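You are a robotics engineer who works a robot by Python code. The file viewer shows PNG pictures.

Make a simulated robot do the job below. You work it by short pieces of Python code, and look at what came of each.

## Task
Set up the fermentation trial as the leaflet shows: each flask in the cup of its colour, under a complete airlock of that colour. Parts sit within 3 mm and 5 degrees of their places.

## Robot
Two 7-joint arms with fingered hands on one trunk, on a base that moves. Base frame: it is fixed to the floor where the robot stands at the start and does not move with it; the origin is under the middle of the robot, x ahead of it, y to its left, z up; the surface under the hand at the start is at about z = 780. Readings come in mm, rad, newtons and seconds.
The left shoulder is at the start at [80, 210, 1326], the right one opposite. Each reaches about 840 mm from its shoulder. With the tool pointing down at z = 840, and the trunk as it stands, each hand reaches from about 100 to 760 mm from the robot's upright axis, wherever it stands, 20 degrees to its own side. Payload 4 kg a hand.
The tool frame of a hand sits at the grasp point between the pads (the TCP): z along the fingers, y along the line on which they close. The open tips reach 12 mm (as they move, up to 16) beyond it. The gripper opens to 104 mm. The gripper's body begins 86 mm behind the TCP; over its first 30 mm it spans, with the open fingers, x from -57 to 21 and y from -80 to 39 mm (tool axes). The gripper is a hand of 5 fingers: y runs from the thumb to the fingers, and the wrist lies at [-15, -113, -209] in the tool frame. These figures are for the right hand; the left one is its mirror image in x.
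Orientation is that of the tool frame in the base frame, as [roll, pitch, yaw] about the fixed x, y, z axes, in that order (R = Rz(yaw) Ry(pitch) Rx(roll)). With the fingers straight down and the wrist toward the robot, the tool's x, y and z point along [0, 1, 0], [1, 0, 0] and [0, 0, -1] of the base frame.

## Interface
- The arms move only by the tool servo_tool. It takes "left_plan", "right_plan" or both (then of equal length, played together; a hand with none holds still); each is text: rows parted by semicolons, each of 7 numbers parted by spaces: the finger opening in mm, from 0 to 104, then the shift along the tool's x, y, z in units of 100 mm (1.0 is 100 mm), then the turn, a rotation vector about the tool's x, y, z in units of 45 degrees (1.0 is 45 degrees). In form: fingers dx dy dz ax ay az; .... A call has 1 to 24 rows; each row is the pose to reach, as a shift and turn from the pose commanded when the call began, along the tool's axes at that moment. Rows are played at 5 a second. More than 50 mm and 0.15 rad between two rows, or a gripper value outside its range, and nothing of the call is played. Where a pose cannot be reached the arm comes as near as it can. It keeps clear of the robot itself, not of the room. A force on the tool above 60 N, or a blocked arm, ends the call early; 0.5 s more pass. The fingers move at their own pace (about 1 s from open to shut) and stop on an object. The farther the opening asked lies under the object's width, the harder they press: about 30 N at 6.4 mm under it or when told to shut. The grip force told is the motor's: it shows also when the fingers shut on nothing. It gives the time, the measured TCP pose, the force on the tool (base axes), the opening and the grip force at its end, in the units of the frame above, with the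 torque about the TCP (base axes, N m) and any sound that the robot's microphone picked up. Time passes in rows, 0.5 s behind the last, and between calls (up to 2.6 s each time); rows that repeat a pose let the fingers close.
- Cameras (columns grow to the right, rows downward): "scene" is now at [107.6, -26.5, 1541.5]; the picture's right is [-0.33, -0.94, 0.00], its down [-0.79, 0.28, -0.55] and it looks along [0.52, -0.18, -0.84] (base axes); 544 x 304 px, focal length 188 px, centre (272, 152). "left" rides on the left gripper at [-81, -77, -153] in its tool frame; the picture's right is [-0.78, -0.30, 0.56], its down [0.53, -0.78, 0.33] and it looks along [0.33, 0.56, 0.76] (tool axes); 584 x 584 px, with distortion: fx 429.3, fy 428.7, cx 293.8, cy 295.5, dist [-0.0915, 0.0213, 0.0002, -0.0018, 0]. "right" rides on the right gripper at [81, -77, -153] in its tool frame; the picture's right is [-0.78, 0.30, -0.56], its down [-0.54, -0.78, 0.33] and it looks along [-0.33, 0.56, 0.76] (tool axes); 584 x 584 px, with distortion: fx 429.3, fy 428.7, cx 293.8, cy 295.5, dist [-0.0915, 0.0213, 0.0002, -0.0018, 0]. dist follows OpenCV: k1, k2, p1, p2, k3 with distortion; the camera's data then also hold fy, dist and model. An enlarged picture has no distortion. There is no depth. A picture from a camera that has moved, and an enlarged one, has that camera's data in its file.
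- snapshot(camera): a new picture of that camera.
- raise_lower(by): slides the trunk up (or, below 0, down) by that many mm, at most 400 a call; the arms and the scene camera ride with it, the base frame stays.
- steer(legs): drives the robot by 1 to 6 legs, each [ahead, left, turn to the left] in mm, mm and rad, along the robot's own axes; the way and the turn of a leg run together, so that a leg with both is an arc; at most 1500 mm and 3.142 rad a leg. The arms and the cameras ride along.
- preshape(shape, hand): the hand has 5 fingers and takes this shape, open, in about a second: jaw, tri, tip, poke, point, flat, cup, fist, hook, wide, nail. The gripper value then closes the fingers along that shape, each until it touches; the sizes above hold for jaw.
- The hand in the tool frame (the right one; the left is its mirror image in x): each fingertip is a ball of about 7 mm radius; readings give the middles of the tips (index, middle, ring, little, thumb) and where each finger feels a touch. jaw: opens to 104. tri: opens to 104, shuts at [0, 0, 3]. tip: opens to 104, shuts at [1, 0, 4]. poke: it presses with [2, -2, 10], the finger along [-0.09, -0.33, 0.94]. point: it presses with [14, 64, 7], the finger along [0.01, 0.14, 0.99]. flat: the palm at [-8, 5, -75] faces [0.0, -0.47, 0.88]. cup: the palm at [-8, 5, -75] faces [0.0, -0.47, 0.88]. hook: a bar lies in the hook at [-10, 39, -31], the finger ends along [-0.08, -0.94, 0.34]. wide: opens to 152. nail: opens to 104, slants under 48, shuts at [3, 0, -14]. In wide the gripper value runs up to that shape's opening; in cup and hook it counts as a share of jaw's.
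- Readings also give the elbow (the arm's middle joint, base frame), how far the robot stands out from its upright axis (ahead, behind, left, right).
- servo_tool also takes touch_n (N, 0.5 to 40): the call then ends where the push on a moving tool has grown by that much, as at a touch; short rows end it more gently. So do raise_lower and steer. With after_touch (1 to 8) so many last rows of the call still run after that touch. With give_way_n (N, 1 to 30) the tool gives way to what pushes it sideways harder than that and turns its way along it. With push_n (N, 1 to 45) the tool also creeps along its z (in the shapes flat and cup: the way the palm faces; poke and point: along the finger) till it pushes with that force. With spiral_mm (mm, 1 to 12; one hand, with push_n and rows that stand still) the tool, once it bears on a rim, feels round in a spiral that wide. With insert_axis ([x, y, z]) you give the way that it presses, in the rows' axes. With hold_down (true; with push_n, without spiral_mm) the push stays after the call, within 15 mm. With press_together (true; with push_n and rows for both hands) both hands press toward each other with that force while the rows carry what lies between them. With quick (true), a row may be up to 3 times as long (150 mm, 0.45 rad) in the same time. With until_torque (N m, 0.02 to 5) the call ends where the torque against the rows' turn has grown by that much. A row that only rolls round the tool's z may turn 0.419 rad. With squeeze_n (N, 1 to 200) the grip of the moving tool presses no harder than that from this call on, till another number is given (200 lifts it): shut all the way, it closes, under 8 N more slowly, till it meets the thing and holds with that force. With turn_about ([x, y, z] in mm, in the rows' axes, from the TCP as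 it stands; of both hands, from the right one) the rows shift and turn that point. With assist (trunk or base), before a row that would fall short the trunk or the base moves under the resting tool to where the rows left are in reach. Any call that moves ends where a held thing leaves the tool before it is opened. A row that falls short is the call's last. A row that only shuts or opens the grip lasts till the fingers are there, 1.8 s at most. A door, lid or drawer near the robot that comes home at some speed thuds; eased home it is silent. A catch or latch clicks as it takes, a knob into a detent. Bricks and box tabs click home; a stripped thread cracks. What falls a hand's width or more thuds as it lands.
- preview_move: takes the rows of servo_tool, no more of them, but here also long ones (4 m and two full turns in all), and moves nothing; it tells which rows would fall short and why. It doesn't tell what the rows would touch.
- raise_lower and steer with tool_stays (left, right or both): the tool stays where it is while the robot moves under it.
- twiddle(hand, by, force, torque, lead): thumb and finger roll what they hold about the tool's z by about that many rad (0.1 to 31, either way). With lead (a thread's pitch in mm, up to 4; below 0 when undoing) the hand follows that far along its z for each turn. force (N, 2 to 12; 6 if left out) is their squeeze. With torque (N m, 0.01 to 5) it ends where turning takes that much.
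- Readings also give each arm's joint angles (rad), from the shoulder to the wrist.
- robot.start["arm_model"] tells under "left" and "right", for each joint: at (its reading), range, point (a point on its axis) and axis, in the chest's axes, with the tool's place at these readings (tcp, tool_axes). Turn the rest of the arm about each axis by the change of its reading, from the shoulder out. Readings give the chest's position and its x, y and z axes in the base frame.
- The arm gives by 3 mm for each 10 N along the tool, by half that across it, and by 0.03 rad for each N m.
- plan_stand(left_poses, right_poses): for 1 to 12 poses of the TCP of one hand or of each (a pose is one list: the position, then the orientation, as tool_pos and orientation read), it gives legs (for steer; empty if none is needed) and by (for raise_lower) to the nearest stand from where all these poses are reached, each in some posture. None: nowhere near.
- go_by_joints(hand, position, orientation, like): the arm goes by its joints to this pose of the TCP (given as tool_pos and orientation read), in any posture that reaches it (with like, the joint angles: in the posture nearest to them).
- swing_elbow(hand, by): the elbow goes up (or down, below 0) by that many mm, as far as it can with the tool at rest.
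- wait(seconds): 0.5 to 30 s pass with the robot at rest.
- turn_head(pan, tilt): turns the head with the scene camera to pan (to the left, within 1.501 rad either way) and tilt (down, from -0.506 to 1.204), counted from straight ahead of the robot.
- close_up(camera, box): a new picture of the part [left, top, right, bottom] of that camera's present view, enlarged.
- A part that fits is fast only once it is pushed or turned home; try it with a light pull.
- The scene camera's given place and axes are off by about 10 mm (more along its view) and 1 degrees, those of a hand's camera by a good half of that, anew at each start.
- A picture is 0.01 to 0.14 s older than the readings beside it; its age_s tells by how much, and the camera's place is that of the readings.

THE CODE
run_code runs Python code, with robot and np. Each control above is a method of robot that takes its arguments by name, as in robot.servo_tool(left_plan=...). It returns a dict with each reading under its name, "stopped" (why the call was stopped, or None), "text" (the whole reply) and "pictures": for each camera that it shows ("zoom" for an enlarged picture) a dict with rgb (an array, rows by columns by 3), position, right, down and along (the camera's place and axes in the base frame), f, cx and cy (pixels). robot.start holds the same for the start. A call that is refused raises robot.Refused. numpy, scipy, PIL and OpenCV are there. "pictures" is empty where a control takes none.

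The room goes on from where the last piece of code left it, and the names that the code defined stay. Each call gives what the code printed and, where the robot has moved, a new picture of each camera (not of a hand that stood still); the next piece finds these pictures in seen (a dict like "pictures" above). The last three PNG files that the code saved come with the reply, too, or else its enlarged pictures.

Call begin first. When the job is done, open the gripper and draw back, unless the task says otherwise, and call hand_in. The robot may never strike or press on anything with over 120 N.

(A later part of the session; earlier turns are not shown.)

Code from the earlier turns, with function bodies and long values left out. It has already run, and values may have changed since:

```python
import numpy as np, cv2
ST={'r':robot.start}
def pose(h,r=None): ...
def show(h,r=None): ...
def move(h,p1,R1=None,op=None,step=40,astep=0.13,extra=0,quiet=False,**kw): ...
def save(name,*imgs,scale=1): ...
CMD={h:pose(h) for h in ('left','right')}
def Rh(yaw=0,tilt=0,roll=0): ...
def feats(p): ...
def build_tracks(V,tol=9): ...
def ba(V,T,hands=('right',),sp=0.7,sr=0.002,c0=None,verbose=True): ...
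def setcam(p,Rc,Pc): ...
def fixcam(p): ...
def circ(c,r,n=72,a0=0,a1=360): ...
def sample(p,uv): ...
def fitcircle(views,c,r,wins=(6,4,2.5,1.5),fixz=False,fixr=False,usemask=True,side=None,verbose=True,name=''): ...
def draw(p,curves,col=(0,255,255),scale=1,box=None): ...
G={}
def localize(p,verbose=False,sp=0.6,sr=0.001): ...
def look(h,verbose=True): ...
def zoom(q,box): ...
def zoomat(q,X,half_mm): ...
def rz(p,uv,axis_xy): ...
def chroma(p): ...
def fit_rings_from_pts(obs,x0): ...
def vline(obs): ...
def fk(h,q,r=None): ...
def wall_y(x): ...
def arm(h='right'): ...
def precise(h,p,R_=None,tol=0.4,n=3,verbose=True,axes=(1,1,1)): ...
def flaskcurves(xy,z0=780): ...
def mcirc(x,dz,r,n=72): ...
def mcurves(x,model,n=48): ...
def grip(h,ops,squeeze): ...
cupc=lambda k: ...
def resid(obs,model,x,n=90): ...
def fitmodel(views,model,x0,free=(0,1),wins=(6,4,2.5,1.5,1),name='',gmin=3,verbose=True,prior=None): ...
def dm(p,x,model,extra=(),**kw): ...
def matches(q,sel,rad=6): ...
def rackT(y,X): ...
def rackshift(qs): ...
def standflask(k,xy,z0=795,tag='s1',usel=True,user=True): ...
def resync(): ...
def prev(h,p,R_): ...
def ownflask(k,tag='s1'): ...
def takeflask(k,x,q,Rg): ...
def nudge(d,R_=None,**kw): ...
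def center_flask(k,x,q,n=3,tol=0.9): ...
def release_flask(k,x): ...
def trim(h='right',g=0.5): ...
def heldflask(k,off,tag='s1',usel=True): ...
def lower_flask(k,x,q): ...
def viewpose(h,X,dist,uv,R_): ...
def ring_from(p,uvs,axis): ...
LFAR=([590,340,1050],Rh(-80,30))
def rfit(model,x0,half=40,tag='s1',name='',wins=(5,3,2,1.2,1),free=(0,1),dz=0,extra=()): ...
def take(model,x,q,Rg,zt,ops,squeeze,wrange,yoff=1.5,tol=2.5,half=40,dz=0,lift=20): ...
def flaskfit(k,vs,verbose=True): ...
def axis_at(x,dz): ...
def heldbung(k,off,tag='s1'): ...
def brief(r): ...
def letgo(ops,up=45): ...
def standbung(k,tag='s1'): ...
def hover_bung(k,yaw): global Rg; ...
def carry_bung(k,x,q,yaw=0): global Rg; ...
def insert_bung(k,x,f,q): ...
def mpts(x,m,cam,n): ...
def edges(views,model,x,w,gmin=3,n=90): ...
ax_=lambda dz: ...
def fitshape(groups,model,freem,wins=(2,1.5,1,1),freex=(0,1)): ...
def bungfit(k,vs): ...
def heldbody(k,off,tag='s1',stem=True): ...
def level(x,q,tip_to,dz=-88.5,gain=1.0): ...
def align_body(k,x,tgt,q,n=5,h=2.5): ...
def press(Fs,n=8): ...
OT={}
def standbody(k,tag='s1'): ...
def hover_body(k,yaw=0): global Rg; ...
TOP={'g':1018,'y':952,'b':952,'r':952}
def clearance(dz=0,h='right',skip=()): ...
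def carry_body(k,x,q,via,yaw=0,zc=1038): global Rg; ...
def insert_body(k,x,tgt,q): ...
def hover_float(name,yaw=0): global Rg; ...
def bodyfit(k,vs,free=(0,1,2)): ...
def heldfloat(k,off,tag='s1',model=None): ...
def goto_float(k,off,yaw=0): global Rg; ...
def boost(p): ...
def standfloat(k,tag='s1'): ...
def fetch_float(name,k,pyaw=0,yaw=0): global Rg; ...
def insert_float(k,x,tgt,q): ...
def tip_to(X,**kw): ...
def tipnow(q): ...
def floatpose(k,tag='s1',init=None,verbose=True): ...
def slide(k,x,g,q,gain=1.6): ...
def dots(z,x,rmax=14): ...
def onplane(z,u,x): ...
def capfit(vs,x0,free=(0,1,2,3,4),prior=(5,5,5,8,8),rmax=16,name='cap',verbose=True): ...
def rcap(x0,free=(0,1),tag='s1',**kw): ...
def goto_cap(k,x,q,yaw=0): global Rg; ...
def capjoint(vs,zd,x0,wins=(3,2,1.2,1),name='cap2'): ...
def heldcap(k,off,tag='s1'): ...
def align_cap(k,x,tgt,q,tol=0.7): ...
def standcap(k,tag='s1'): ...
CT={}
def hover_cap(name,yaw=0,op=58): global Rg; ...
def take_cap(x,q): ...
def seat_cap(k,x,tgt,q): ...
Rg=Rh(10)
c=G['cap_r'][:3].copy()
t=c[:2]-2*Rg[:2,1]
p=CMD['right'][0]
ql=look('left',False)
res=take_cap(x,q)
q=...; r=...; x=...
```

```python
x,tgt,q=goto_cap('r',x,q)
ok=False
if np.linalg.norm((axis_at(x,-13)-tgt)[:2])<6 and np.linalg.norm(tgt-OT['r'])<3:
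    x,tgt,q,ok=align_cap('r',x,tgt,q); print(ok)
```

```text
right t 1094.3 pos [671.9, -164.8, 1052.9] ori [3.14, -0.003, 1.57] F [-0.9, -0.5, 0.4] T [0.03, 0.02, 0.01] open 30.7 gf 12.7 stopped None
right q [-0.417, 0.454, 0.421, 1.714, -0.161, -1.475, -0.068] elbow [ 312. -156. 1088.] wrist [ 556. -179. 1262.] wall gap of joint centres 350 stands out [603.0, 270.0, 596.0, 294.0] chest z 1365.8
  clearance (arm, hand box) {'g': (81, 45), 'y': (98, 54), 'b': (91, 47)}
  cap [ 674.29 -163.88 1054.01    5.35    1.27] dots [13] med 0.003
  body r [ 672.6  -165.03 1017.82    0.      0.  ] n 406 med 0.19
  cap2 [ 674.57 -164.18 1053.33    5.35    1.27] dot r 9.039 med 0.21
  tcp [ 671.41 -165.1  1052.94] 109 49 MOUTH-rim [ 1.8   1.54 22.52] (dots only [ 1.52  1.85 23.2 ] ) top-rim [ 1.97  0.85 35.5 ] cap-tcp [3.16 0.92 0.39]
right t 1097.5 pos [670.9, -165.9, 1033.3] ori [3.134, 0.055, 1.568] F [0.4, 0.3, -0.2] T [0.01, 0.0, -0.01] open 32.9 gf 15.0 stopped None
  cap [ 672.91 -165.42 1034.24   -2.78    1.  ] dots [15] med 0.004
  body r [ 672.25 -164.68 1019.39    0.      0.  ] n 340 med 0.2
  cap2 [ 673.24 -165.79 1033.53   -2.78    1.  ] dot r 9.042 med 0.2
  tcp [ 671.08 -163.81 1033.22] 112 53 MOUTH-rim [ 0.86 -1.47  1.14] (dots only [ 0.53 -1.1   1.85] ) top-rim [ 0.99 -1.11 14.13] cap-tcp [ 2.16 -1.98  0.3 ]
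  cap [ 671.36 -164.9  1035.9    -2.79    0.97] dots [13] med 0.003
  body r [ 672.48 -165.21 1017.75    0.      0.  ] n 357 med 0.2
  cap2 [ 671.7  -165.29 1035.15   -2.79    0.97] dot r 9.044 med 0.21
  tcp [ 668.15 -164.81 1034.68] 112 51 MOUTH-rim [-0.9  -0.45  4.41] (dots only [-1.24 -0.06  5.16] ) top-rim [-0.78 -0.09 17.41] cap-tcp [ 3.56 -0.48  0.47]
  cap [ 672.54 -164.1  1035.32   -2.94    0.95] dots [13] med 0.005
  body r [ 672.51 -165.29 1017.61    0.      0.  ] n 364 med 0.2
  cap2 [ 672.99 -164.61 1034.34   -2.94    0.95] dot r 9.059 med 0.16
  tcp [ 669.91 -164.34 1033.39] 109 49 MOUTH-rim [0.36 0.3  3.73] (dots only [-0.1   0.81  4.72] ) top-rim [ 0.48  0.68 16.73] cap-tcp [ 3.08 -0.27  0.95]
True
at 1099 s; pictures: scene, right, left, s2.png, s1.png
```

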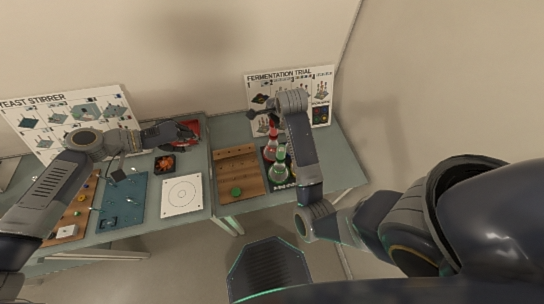

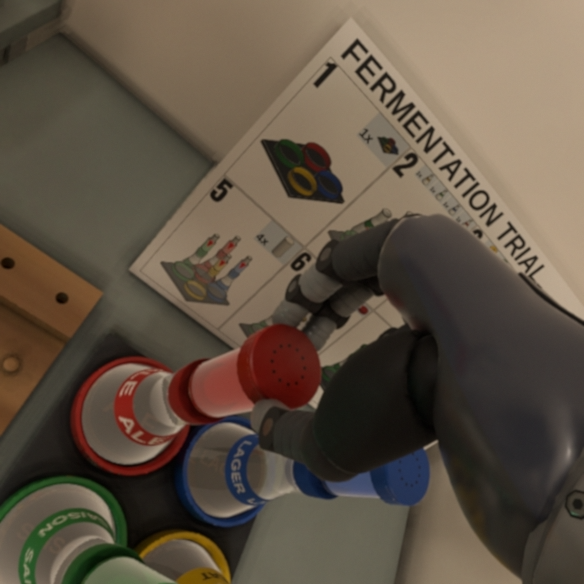

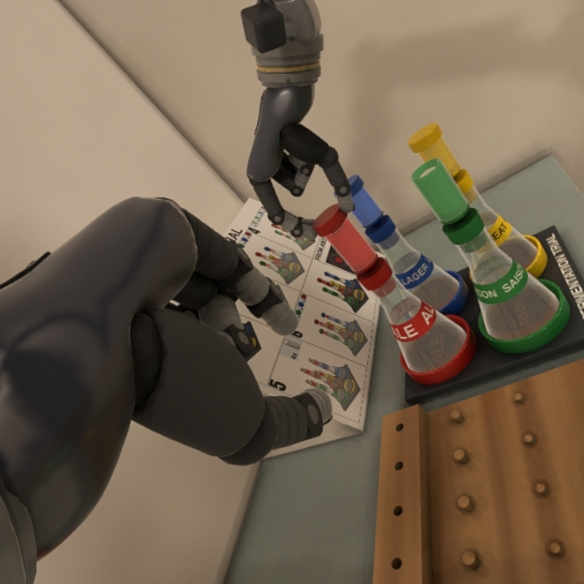

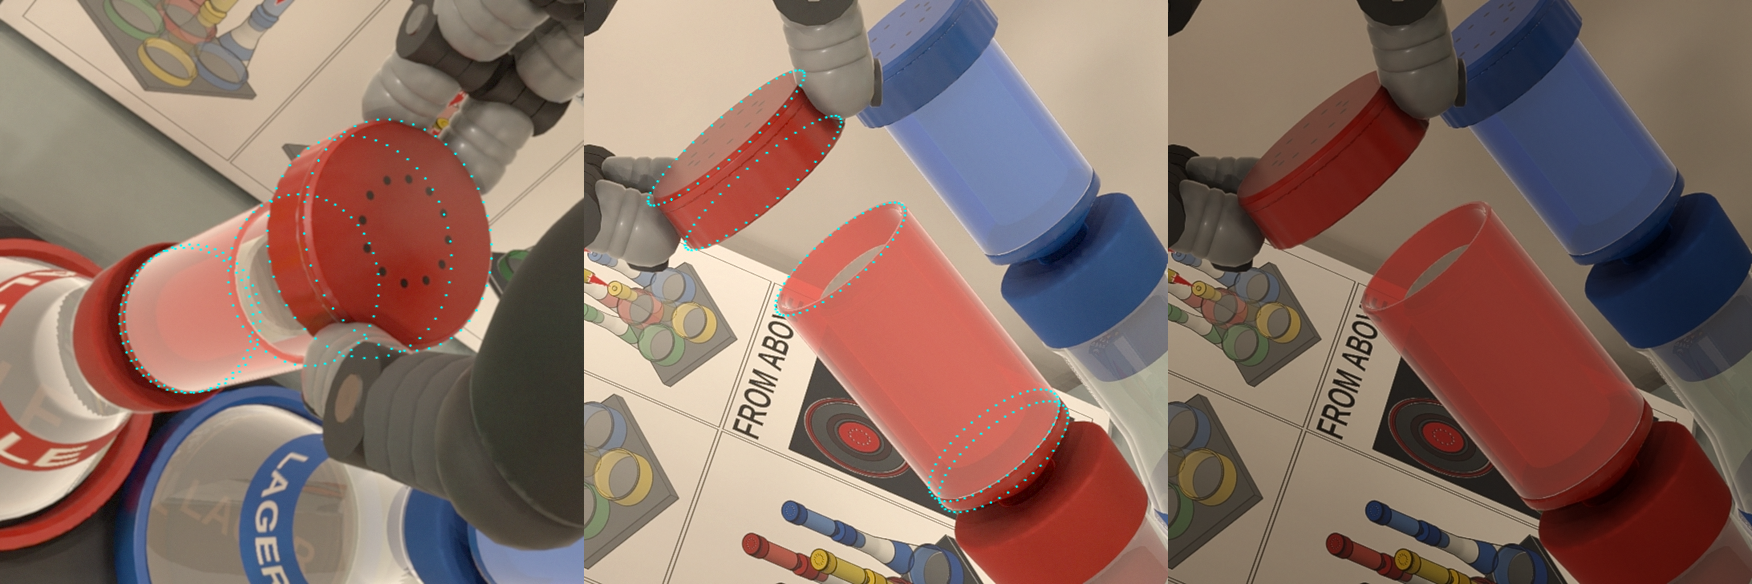

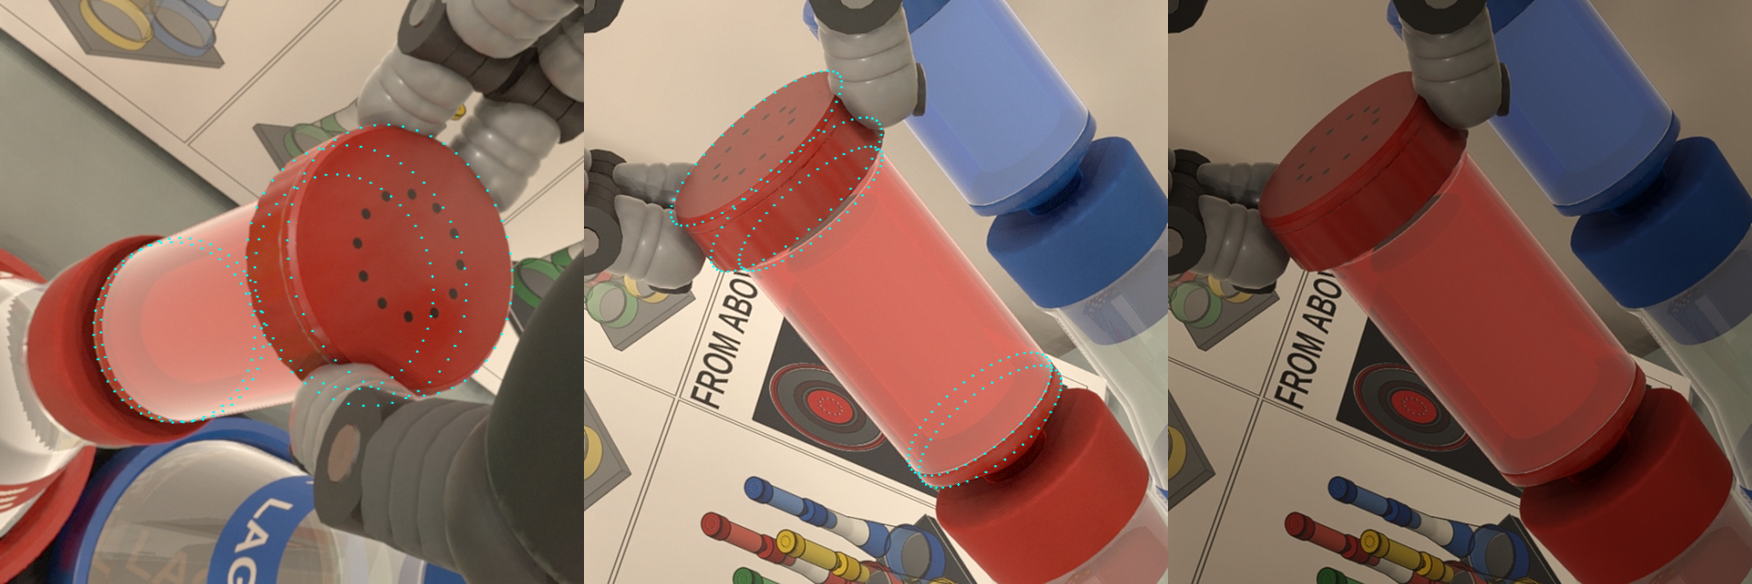

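```python
x,tgt,q,ok=align_cap('r',x,tgt,q); print(ok); show('right'); brief(ST['r'])
```

```text
right t 1099.8 pos [669.3, -165.9, 1033.4] ori [3.127, 0.027, 1.568] F [-0.5, -0.5, 0.3] T [0.02, 0.0, -0.03] open 32.7 gf 15.4 stopped None
  cap [ 671.82 -165.11 1035.05   -0.55    0.33] dots [13] med 0.003
  body r [ 672.57 -165.33 1017.66    0.      0.  ] n 352 med 0.19
  cap2 [ 672.23 -165.54 1034.16   -0.55    0.33] dot r 9.054 med 0.24
  tcp [ 670.03 -166.65 1032.96] 110 56 MOUTH-rim [-0.38 -0.28  3.5 ] (dots only [-0.79  0.15  4.39] ) top-rim [-0.33 -0.21 16.5 ] cap-tcp [2.21 1.11 1.2 ]
True
right t 1099.8 pos [669.3, -165.9, 1033.4] ori [3.127, 0.027, 1.568] F [-0.5, -0.5, 0.3] T [0.02, 0.0, -0.03] open 32.7 gf 15.4 stopped None
    ['right_mean force: [-0.47, -0.01, 0.03]', 'right_touch: [[8.2, 20.2, 4.2], [-7.1, 19.1, 3.3], -, -, [0.2, -16.9, 3.4]]']
at 1100 s; pictures: scene, s1.png
```

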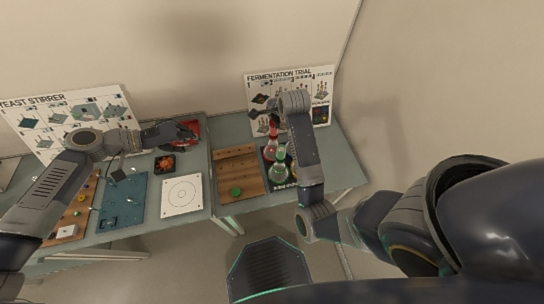

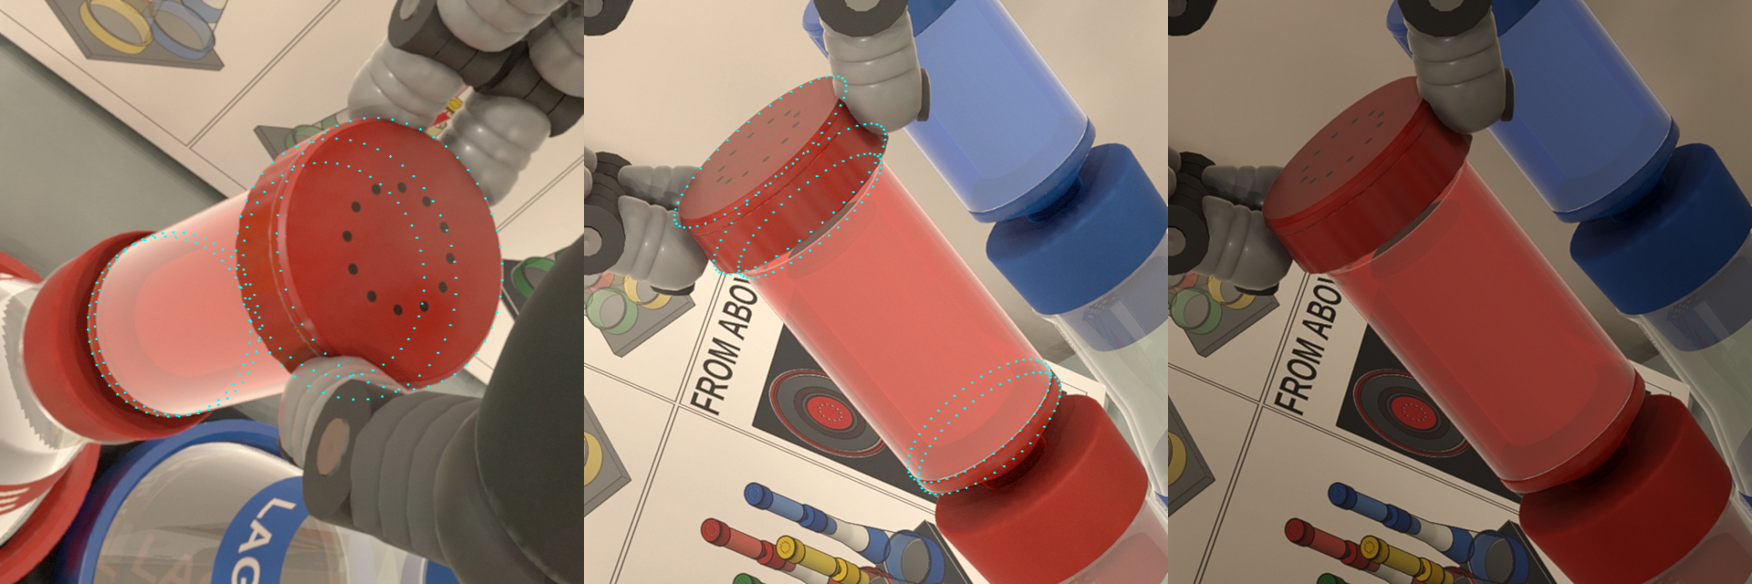

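```python
s,x,tgt,q=seat_cap('r',x,tgt,q); print('snap',s)
if s:
    letgo([34,37,40,44,50,56],up=40); CT['r']=standcap('r'); TOP['r']=1022.5
```

```text
right t 1102.7 pos [670.1, -165.2, 1019.1] ori [3.127, 0.027, 1.568] F [-0.9, -0.6, 1.4] T [0.01, 0.03, -0.02] open 32.3 gf 17.5 stopped stopped in row 11 (right hand): the force on the tool changed by as much as was asked; the commanded pose now lies on the row's line, as far along as the tool got
    ['right_touch: [[7.1, 21.1, 4.6], [-7.2, 18.9, 4.0], -, -, [1.2, -16.6, 3.3]]', "stopped in row 11 (right hand): the force on the tool changed by as much as was asked; the commanded pose now lies on the row's line, as far along as the tool got"]
  cap [ 673.01 -164.63 1022.19    0.01    0.16] dots [12] med 0.002
  body r [ 672.72 -165.42 1017.59    0.      0.  ] n 339 med 0.21
  cap2 [ 673.42 -165.07 1021.25    0.01    0.16] dot r 9.057 med 0.2
  tcp [ 670.51 -165.34 1018.85] 117 49 MOUTH-rim [ 0.68  0.35 -9.34] (dots only [ 0.27  0.79 -8.4 ] ) top-rim [0.71 0.35 3.66] cap-tcp [2.91 0.27 2.4 ]
right t 1105.0 pos [670.1, -165.1, 1017.9] ori [3.113, 0.025, 1.564] F [-1.7, -1.8, 13.7] T [0.03, 0.01, -0.05] open 33.1 gf 18.4 stopped None
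    ['right_mean force: [-1.31, -0.43, 11.95]', 'right_touch: [[8.1, 20.6, 3.7], [-6.5, 18.9, 2.9], -, -, [-0.1, -17.5, 2.4]]', 'heard: snap']
   relieved [-0.74, -0.41, 3.65] [670.6, -165.4, 1019.7]
  cap [ 672.68 -164.89 1022.28   -0.08    0.25] dots [13] med 0.003
  body r [ 672.88 -165.37 1017.65    0.      0.  ] n 355 med 0.13
  cap2 [ 673.09 -165.28 1021.44   -0.08    0.25] dot r 9.049 med 0.2
  tcp [ 670.77 -165.69 1018.47] 131 57 MOUTH-rim [ 0.18  0.08 -9.21] (dots only [-0.23  0.47 -8.37] ) top-rim [0.21 0.09 3.79] cap-tcp [2.32 0.41 2.97]
snap True
right t 1108.9 pos [671.3, -165.6, 1018.9] ori [3.124, 0.026, 1.566] F [0.1, 0.4, -0.6] T [0.01, -0.02, 0.02] open 55.0 gf 0.0 stopped None
    ['right_mean force: [-0.13, -0.17, 0.99]']
right t 1110.1 pos [670.7, -166.5, 1058.2] ori [3.124, 0.026, 1.566] F [0.0, -0.8, 0.0] T [0.0, -0.02, -0.01] open 55.3 gf 0.0 stopped None
  cap [ 672.63 -164.83 1022.51   -0.01    0.18] dots [12] med 0.004
  cap2 [ 672.92 -165.12 1021.73   -0.01    0.18] dot r 9.036 med 0.19
  cap - earlier rim [0.07 0.03 3.83] cap - cup [1.83 1.29]
at 1110 s; pictures: scene, right, s2.png, s1.png
```

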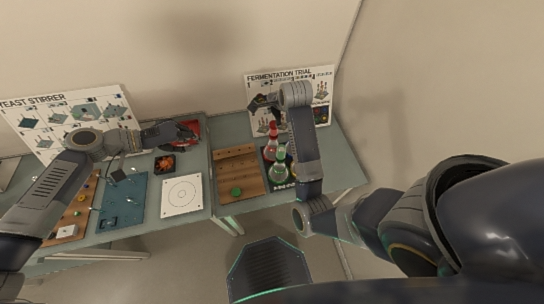

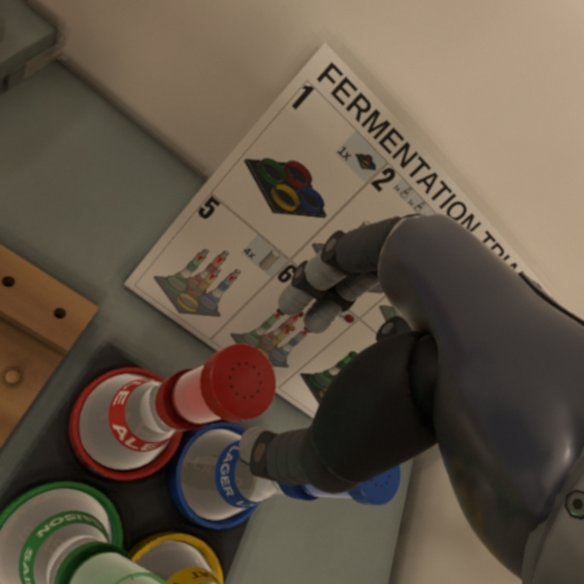

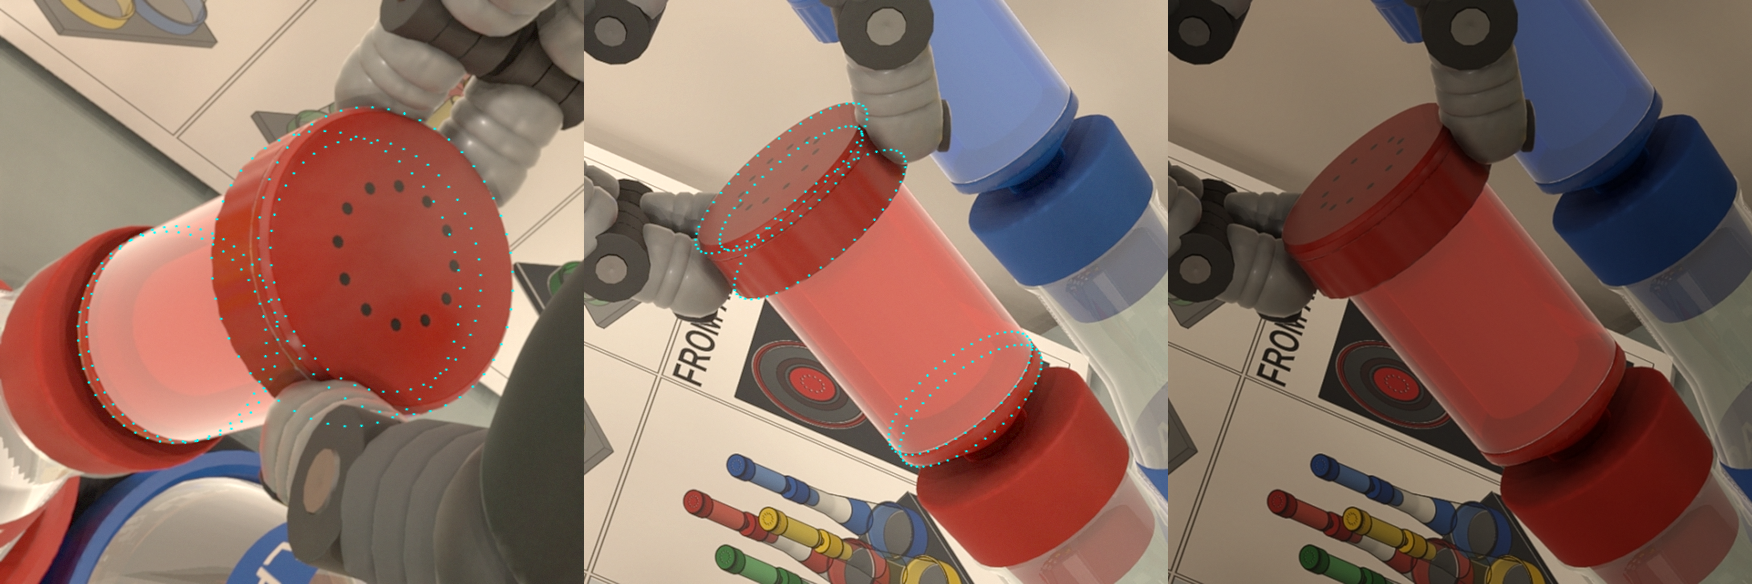

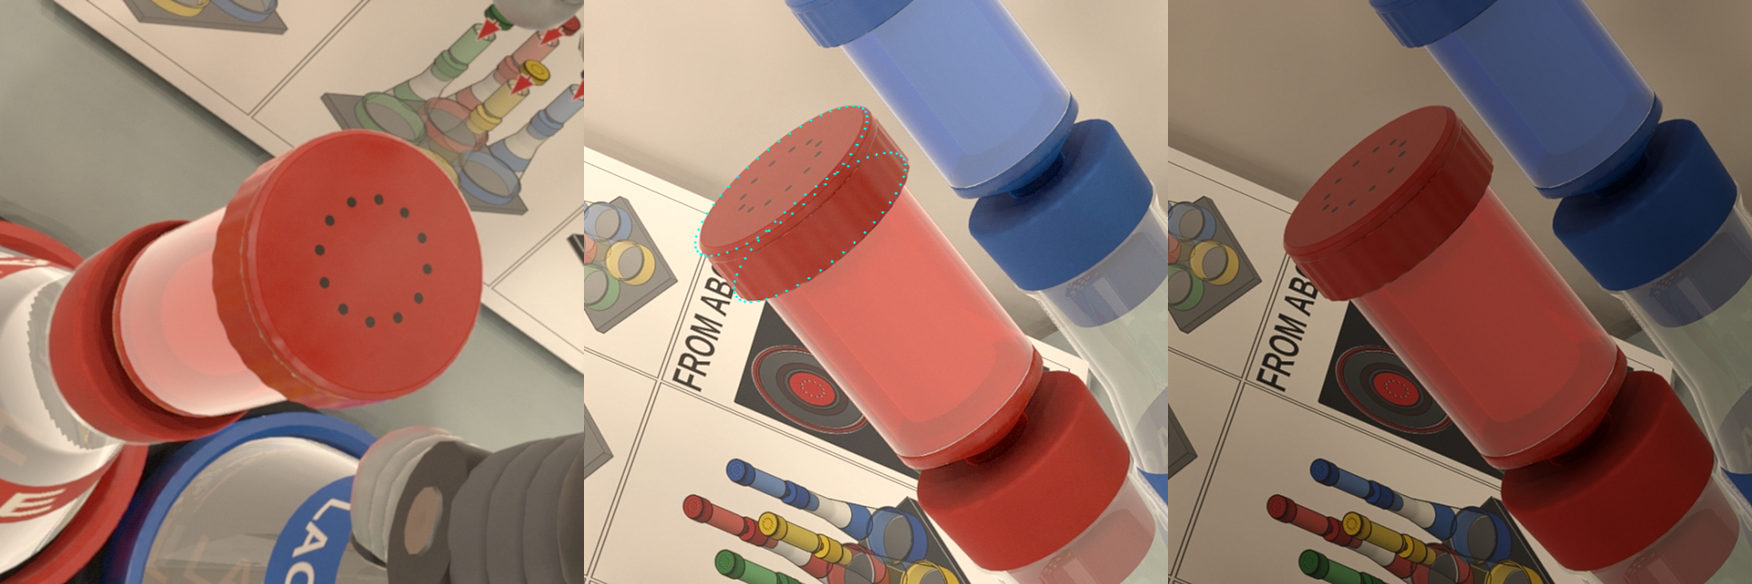

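```python
x,q=hover_cap('cap_g')
res=None
if x is not None and np.linalg.norm(x[:2]-G['cap_g'][:2])<4:
    res=take_cap(x,q)
if res: x,q=res
```

```text
clearance (arm, hand box) {'g': (132, 110), 'y': (227, 210), 'b': (276, 227), 'r': (198, 136)}
  clearance (arm, hand box) {'g': (132, 126), 'y': (228, 229), 'b': (277, 246), 'r': (198, 152)}
  clearance (arm, hand box) {'g': (161, 128), 'y': (243, 230), 'b': (292, 247), 'r': (218, 154)}
right t 1118.3 pos [530.6, 43.0, 834.6] ori [3.138, 0.003, 1.571] F [0.3, 0.3, 0.5] T [0.0, 0.01, 0.02] open 58.2 gf 0.0 stopped None
right q [-0.913, 0.115, 0.059, 1.318, -0.565, -1.04, 1.042] elbow [ 216. -197. 1066.] wrist [ 414.   29. 1044.] wall gap of joint centres 351 stands out [520.0, 270.0, 595.0, 298.0] chest z 1366.0
  clearance (arm, hand box) {'g': (131, 109), 'y': (222, 210), 'b': (275, 226), 'r': (197, 135)}
  cap [531.97  41.5  801.     0.     0.  ] dots [12] med 0.018
  tcp [531.33  42.68 834.6 ] 36 cap-tcp [  0.64  -1.18 -33.6 ]
right t 1120.0 pos [529.6, 42.8, 802.6] ori [3.136, 0.002, 1.573] F [0.1, 0.6, 0.5] T [-0.02, -0.03, -0.02] open 58.2 gf 0.1 stopped None
  cap [531.34  42.1  801.     0.     0.  ] dots [12] med 0.016
  tcp [529.6  42.8 802.6] 7 cap-tcp [ 1.74 -0.7  -1.6 ]
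right t 1120.8 pos [530.3, 41.1, 801.8] ori [3.136, 0.002, 1.573] F [0.9, -0.3, -0.2] T [0.04, 0.01, 0.01] open 58.2 gf 0.0 stopped None
  cap [532.67  41.47 801.     0.     0.  ] dots [12] med 0.046
  tcp [530.3  41.1 801.8] 5 cap-tcp [ 2.37  0.37 -0.8 ]
right t 1121.4 pos [529.9, 41.7, 801.5] ori [3.136, 0.002, 1.573] F [-0.9, -0.3, 0.4] T [-0.02, 0.03, -0.04] open 58.2 gf 0.0 stopped None
  cap [532.1   42.26 801.     0.     0.  ] dots [12] med 0.033
  tcp [529.9  41.7 801.5] 6 cap-tcp [ 2.2   0.56 -0.5 ]
right t 1122.2 pos [529.4, 42.2, 799.2] ori [3.136, 0.002, 1.573] F [0.0, 0.2, 2.2] T [0.01, -0.02, 0.01] open 58.3 gf 0.0 stopped None
  cap [532.1   41.05 801.     0.     0.  ] dots [12] med 0.005
  tcp [529.4  42.2 799.2] 6 cap-tcp [ 2.7  -1.15  1.8 ]
right t 1124.8 pos [529.5, 42.1, 799.2] ori [3.136, 0.002, 1.573] F [0.3, 0.5, 1.0] T [0.0, -0.01, 0.0] open 32.1 gf 17.5 stopped None
[[8.9, 24.0, 3.4], [-7.5, 23.4, 4.0], [-24.1, -6.2, -64.2], [-36.3, -5.9, -69.9], [-0.1, -23.9, 2.7]] [('right_touch', [[6.9, 19.7, 3.9], [-7.5, 18.6, 4.2], None, None, [1.6, -17.3, 3.3]])]
right t 1126.9 pos [528.9, 42.1, 823.3] ori [3.136, 0.002, 1.573] F [0.1, -0.2, -0.1] T [-0.06, 0.0, -0.01] open 32.1 gf 18.0 stopped None
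    ['right_mean force: [-0.21, -0.16, -0.26]', 'right_touch: [[8.3, 20.4, 3.8], [-7.3, 18.9, 4.1], -, -, [0.4, -18.0, 2.6]]']
  cap [531.29  43.   824.48   0.41   0.9 ] dots [12] med 0.003
  tcp [530.38  42.5  822.96] 20 cap-tcp [0.91 0.5  1.53]
at 1127 s; pictures: scene, right, left, s2.png, s1.png
```

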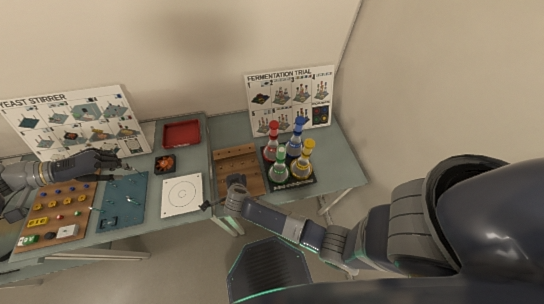

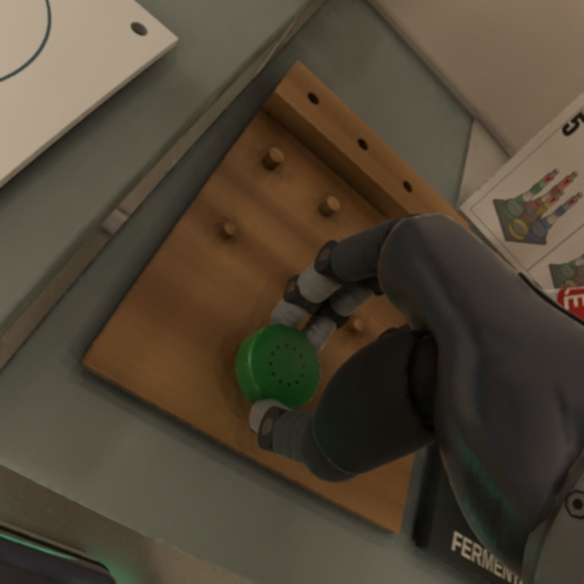

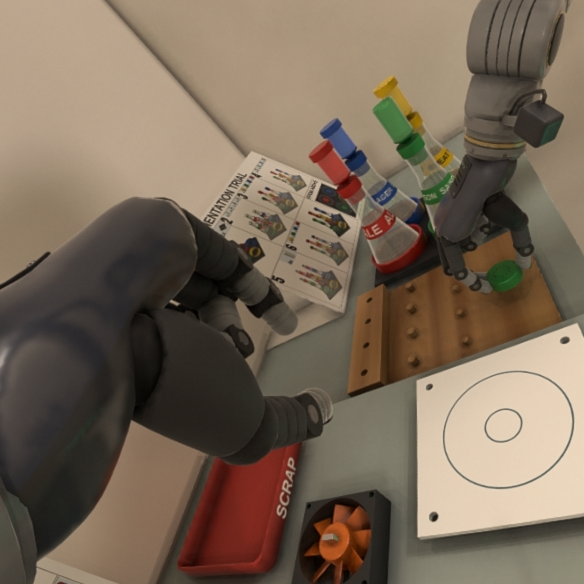

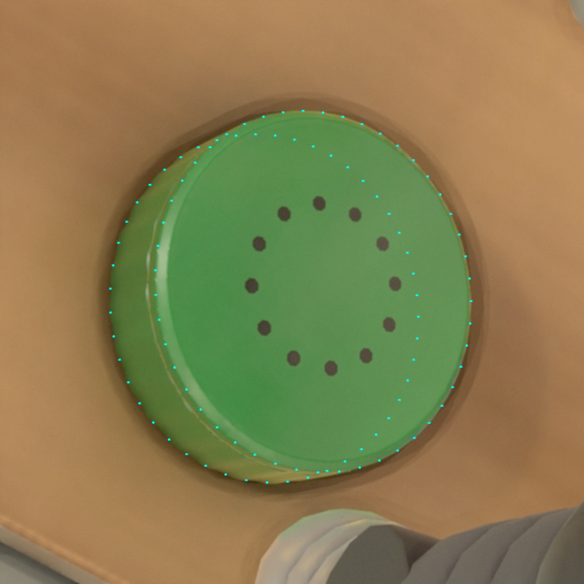

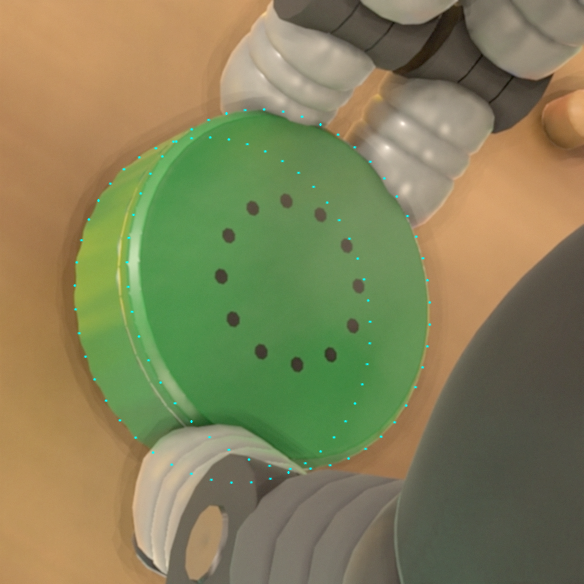

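```python
x,tgt,q=goto_cap('g',x,q)
ok=False
if np.linalg.norm((axis_at(x,-13)-tgt)[:2])<6 and np.linalg.norm(tgt-OT['g'])<3:
    x,tgt,q,ok=align_cap('g',x,tgt,q); print(ok)
```

```text
right t 1133.2 pos [560.4, -159.7, 1050.5] ori [-3.138, -0.007, 1.572] F [0.0, 0.6, 0.6] T [0.0, -0.04, 0.02] open 32.0 gf 18.4 stopped None
right q [-0.506, 0.11, 0.391, 2.108, -0.096, -1.567, 0.072] elbow [ 218. -195. 1067.] wrist [ 446. -177. 1262.] wall gap of joint centres 350 stands out [519.0, 270.0, 595.0, 296.0] chest z 1367.3
  clearance (arm, hand box) {'y': (88, 43), 'b': (144, 60), 'r': (129, 48)}
  cap [ 563.78 -159.64 1053.04    0.61    1.74] dots [12] med 0.007
  body g [ 562.23 -159.79 1018.04    0.      0.  ] n 403 med 0.19
  cap2 [ 564.12 -159.97 1052.21    0.61    1.74] dot r 9.047 med 0.3
  tcp [ 560.61 -160.27 1050.19] 229 16 MOUTH-rim [ 1.67 -0.1  21.17] (dots only [ 1.33  0.23 22.01] ) top-rim [ 1.9  -0.18 34.16] cap-tcp [3.51 0.3  2.02]
right t 1136.4 pos [558.8, -158.6, 1032.2] ori [3.13, 0.0, 1.572] F [0.3, 1.1, -0.7] T [0.02, 0.01, 0.01] open 32.0 gf 18.4 stopped None
  cap [ 561.5  -158.9  1035.32   -0.21   -0.02] dots [13] med 0.003
  body g [ 562.31 -159.92 1017.97    0.      0.  ] n 354 med 0.2
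  cap2 [ 561.76 -159.17 1034.65   -0.21   -0.02] dot r 9.038 med 0.27
  tcp [ 558.96 -157.14 1032.37] 235 15 MOUTH-rim [-0.55  0.72  3.68] (dots only [-0.8   1.    4.35] ) top-rim [-0.55  0.75 16.68] cap-tcp [ 2.79 -2.03  2.28]
  cap [ 562.   -159.8  1034.22   -1.25   -0.33] dots [12] med 0.002
  body g [ 562.37 -159.85 1018.1     0.      0.  ] n 358 med 0.24
  cap2 [ 562.43 -160.25 1033.28   -1.25   -0.33] dot r 9.053 med 0.21
  tcp [ 558.91 -157.73 1032.01] 221 16 MOUTH-rim [ 0.11 -0.56  2.18] (dots only [-0.33 -0.11  3.12] ) top-rim [ 0.07 -0.4  15.17] cap-tcp [ 3.52 -2.51  1.27]
True
at 1137 s; pictures: scene, right, left, s2.png, s1.png
```

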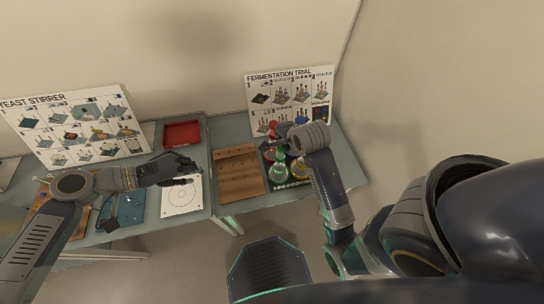

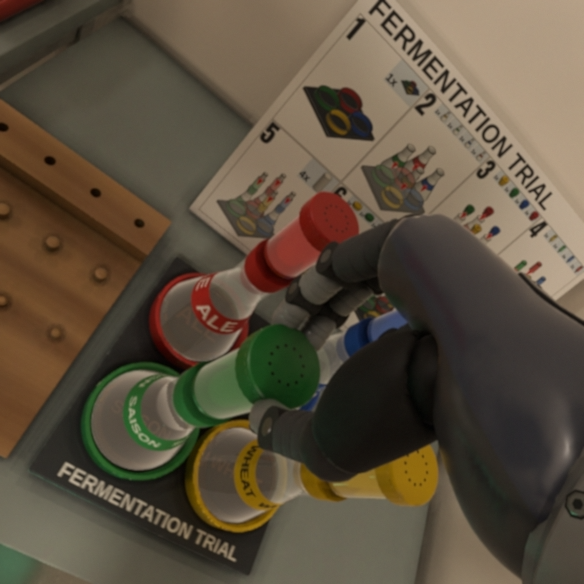

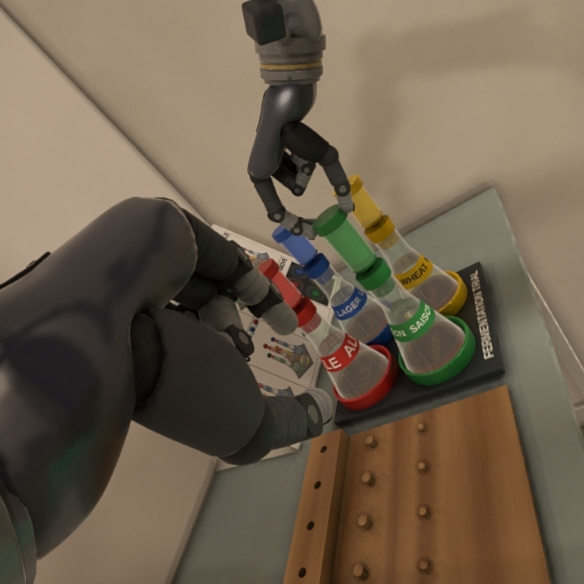

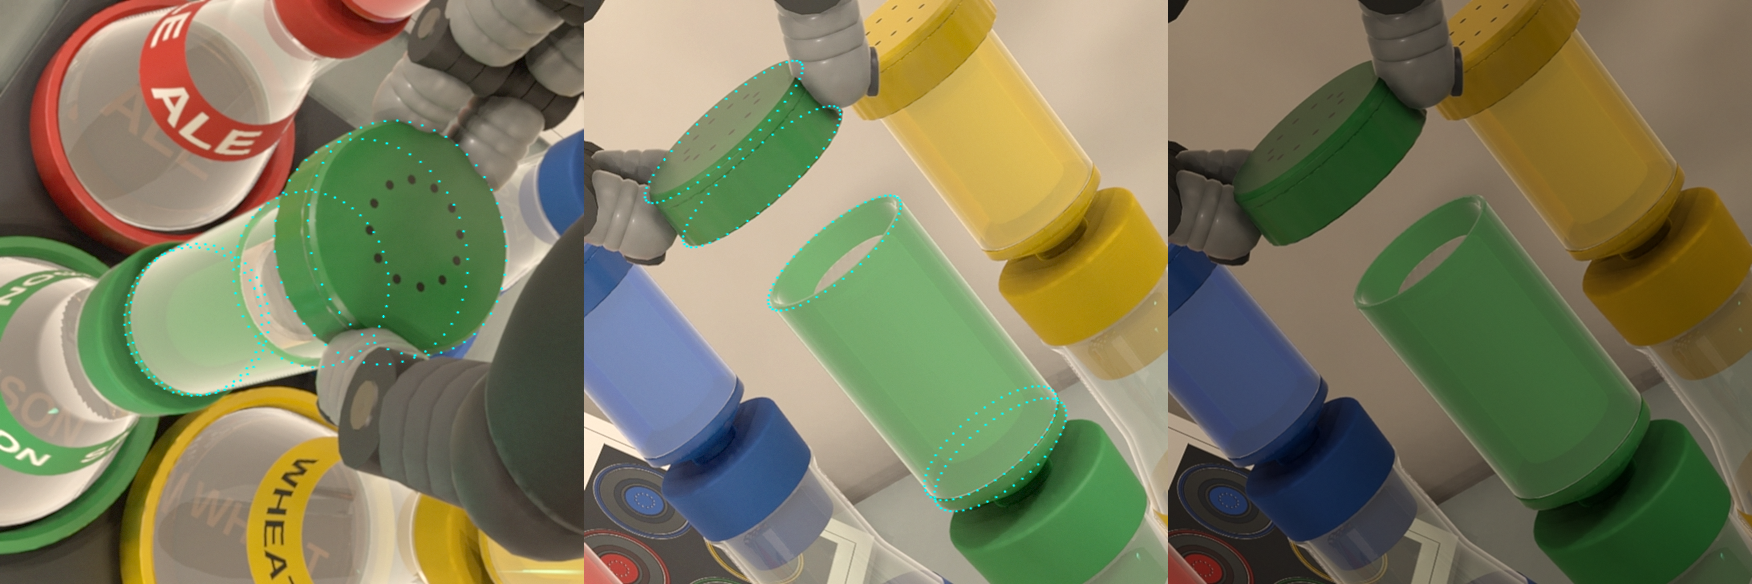

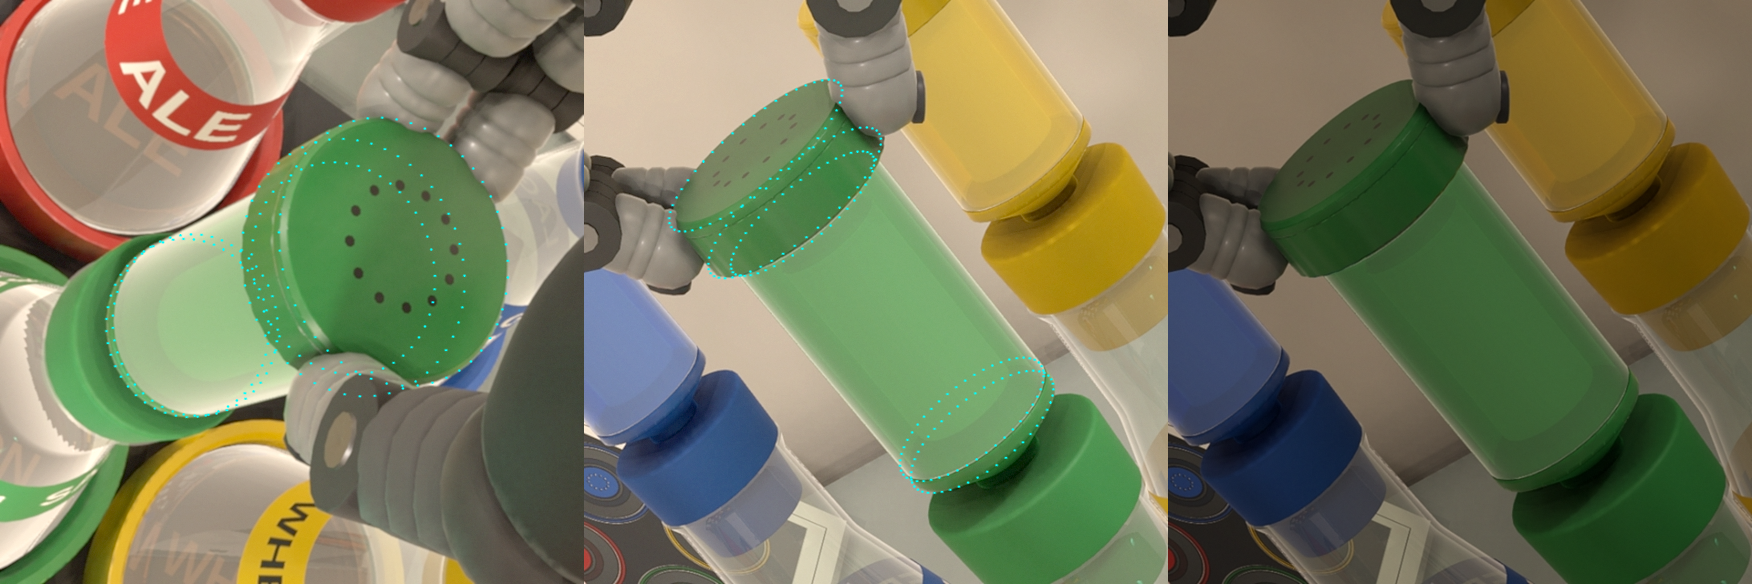

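```python
s,x,tgt,q=seat_cap('g',x,tgt,q); print('snap',s)
if s:
    letgo([34,37,40,44,50,56],up=40); CT['g']=standcap('g'); TOP['g']=1022.5
```

```text
right t 1139.8 pos [559.4, -158.5, 1020.7] ori [3.13, -0.002, 1.572] F [-0.5, -0.9, 1.4] T [0.0, 0.0, -0.02] open 32.0 gf 17.5 stopped stopped in row 10 (right hand): the force on the tool changed by as much as was asked; the commanded pose now lies on the row's line, as far along as the tool got
    ['right_touch: [[7.9, 19.0, 3.7], [-7.4, 19.2, 3.2], -, -, [0.5, -17.8, 3.2]]', "stopped in row 10 (right hand): the force on the tool changed by as much as was asked; the commanded pose now lies on the row's line, as far along as the tool got"]
  cap [ 561.37 -159.39 1022.21   -0.23   -0.06] dots [12] med 0.005
  body g [ 562.32 -159.83 1017.91    0.      0.  ] n 350 med 0.2
  cap2 [ 561.75 -159.77 1021.38   -0.23   -0.06] dot r 9.046 med 0.19
  tcp [ 558.96 -158.2  1020.79] 238 15 MOUTH-rim [-0.57  0.04 -9.53] (dots only [-0.95  0.41 -8.7 ] ) top-rim [-0.58  0.07  3.47] cap-tcp [ 2.78 -1.57  0.59]
right t 1142.0 pos [560.6, -161.2, 1018.1] ori [3.117, -0.004, 1.572] F [0.5, -0.1, 13.4] T [0.02, 0.0, 0.01] open 32.2 gf 18.2 stopped None
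    ['right_mean force: [-0.63, -0.53, 11.84]', 'right_touch: [[7.2, 19.8, 3.8], [-7.2, 19.5, 2.8], -, -, [0.9, -17.9, 3.0]]', 'heard: snap']
   relieved [0.89, -0.38, 2.6] [559.7, -160.1, 1020.5]
  cap [ 561.59 -159.12 1022.63   -0.23    0.07] dots [12] med 0.002
  body g [ 562.06 -159.69 1017.98    0.      0.  ] n 356 med 0.21
  cap2 [ 562.01 -159.53 1021.74   -0.23    0.07] dot r 9.052 med 0.2
  tcp [ 559.61 -160.15 1021.76] 239 13 MOUTH-rim [-0.06  0.13 -9.24] (dots only [-0.48  0.54 -8.35] ) top-rim [-0.05  0.16  3.76] cap-tcp [ 2.4   0.62 -0.03]
snap True
right t 1145.8 pos [558.7, -160.3, 1018.6] ori [3.13, -0.001, 1.572] F [-1.0, 0.2, 0.0] T [-0.03, 0.0, -0.01] open 55.2 gf 0.1 stopped None
    ['right_mean force: [0.44, -0.18, 0.76]']
right t 1147.0 pos [560.3, -160.4, 1058.1] ori [3.13, -0.001, 1.572] F [-0.1, 0.4, 1.5] T [-0.02, 0.01, 0.03] open 55.4 gf 0.1 stopped None
  cap [ 561.86 -159.66 1022.27   -0.     -0.13] dots [12] med 0.004
  cap2 [ 562.13 -159.91 1021.58   -0.     -0.13] dot r 9.031 med 0.2
  cap - earlier rim [-0.73  0.48  4.1 ] cap - cup [0.85 0.04]
at 1147 s; pictures: scene, right, s2.png, s1.png
```

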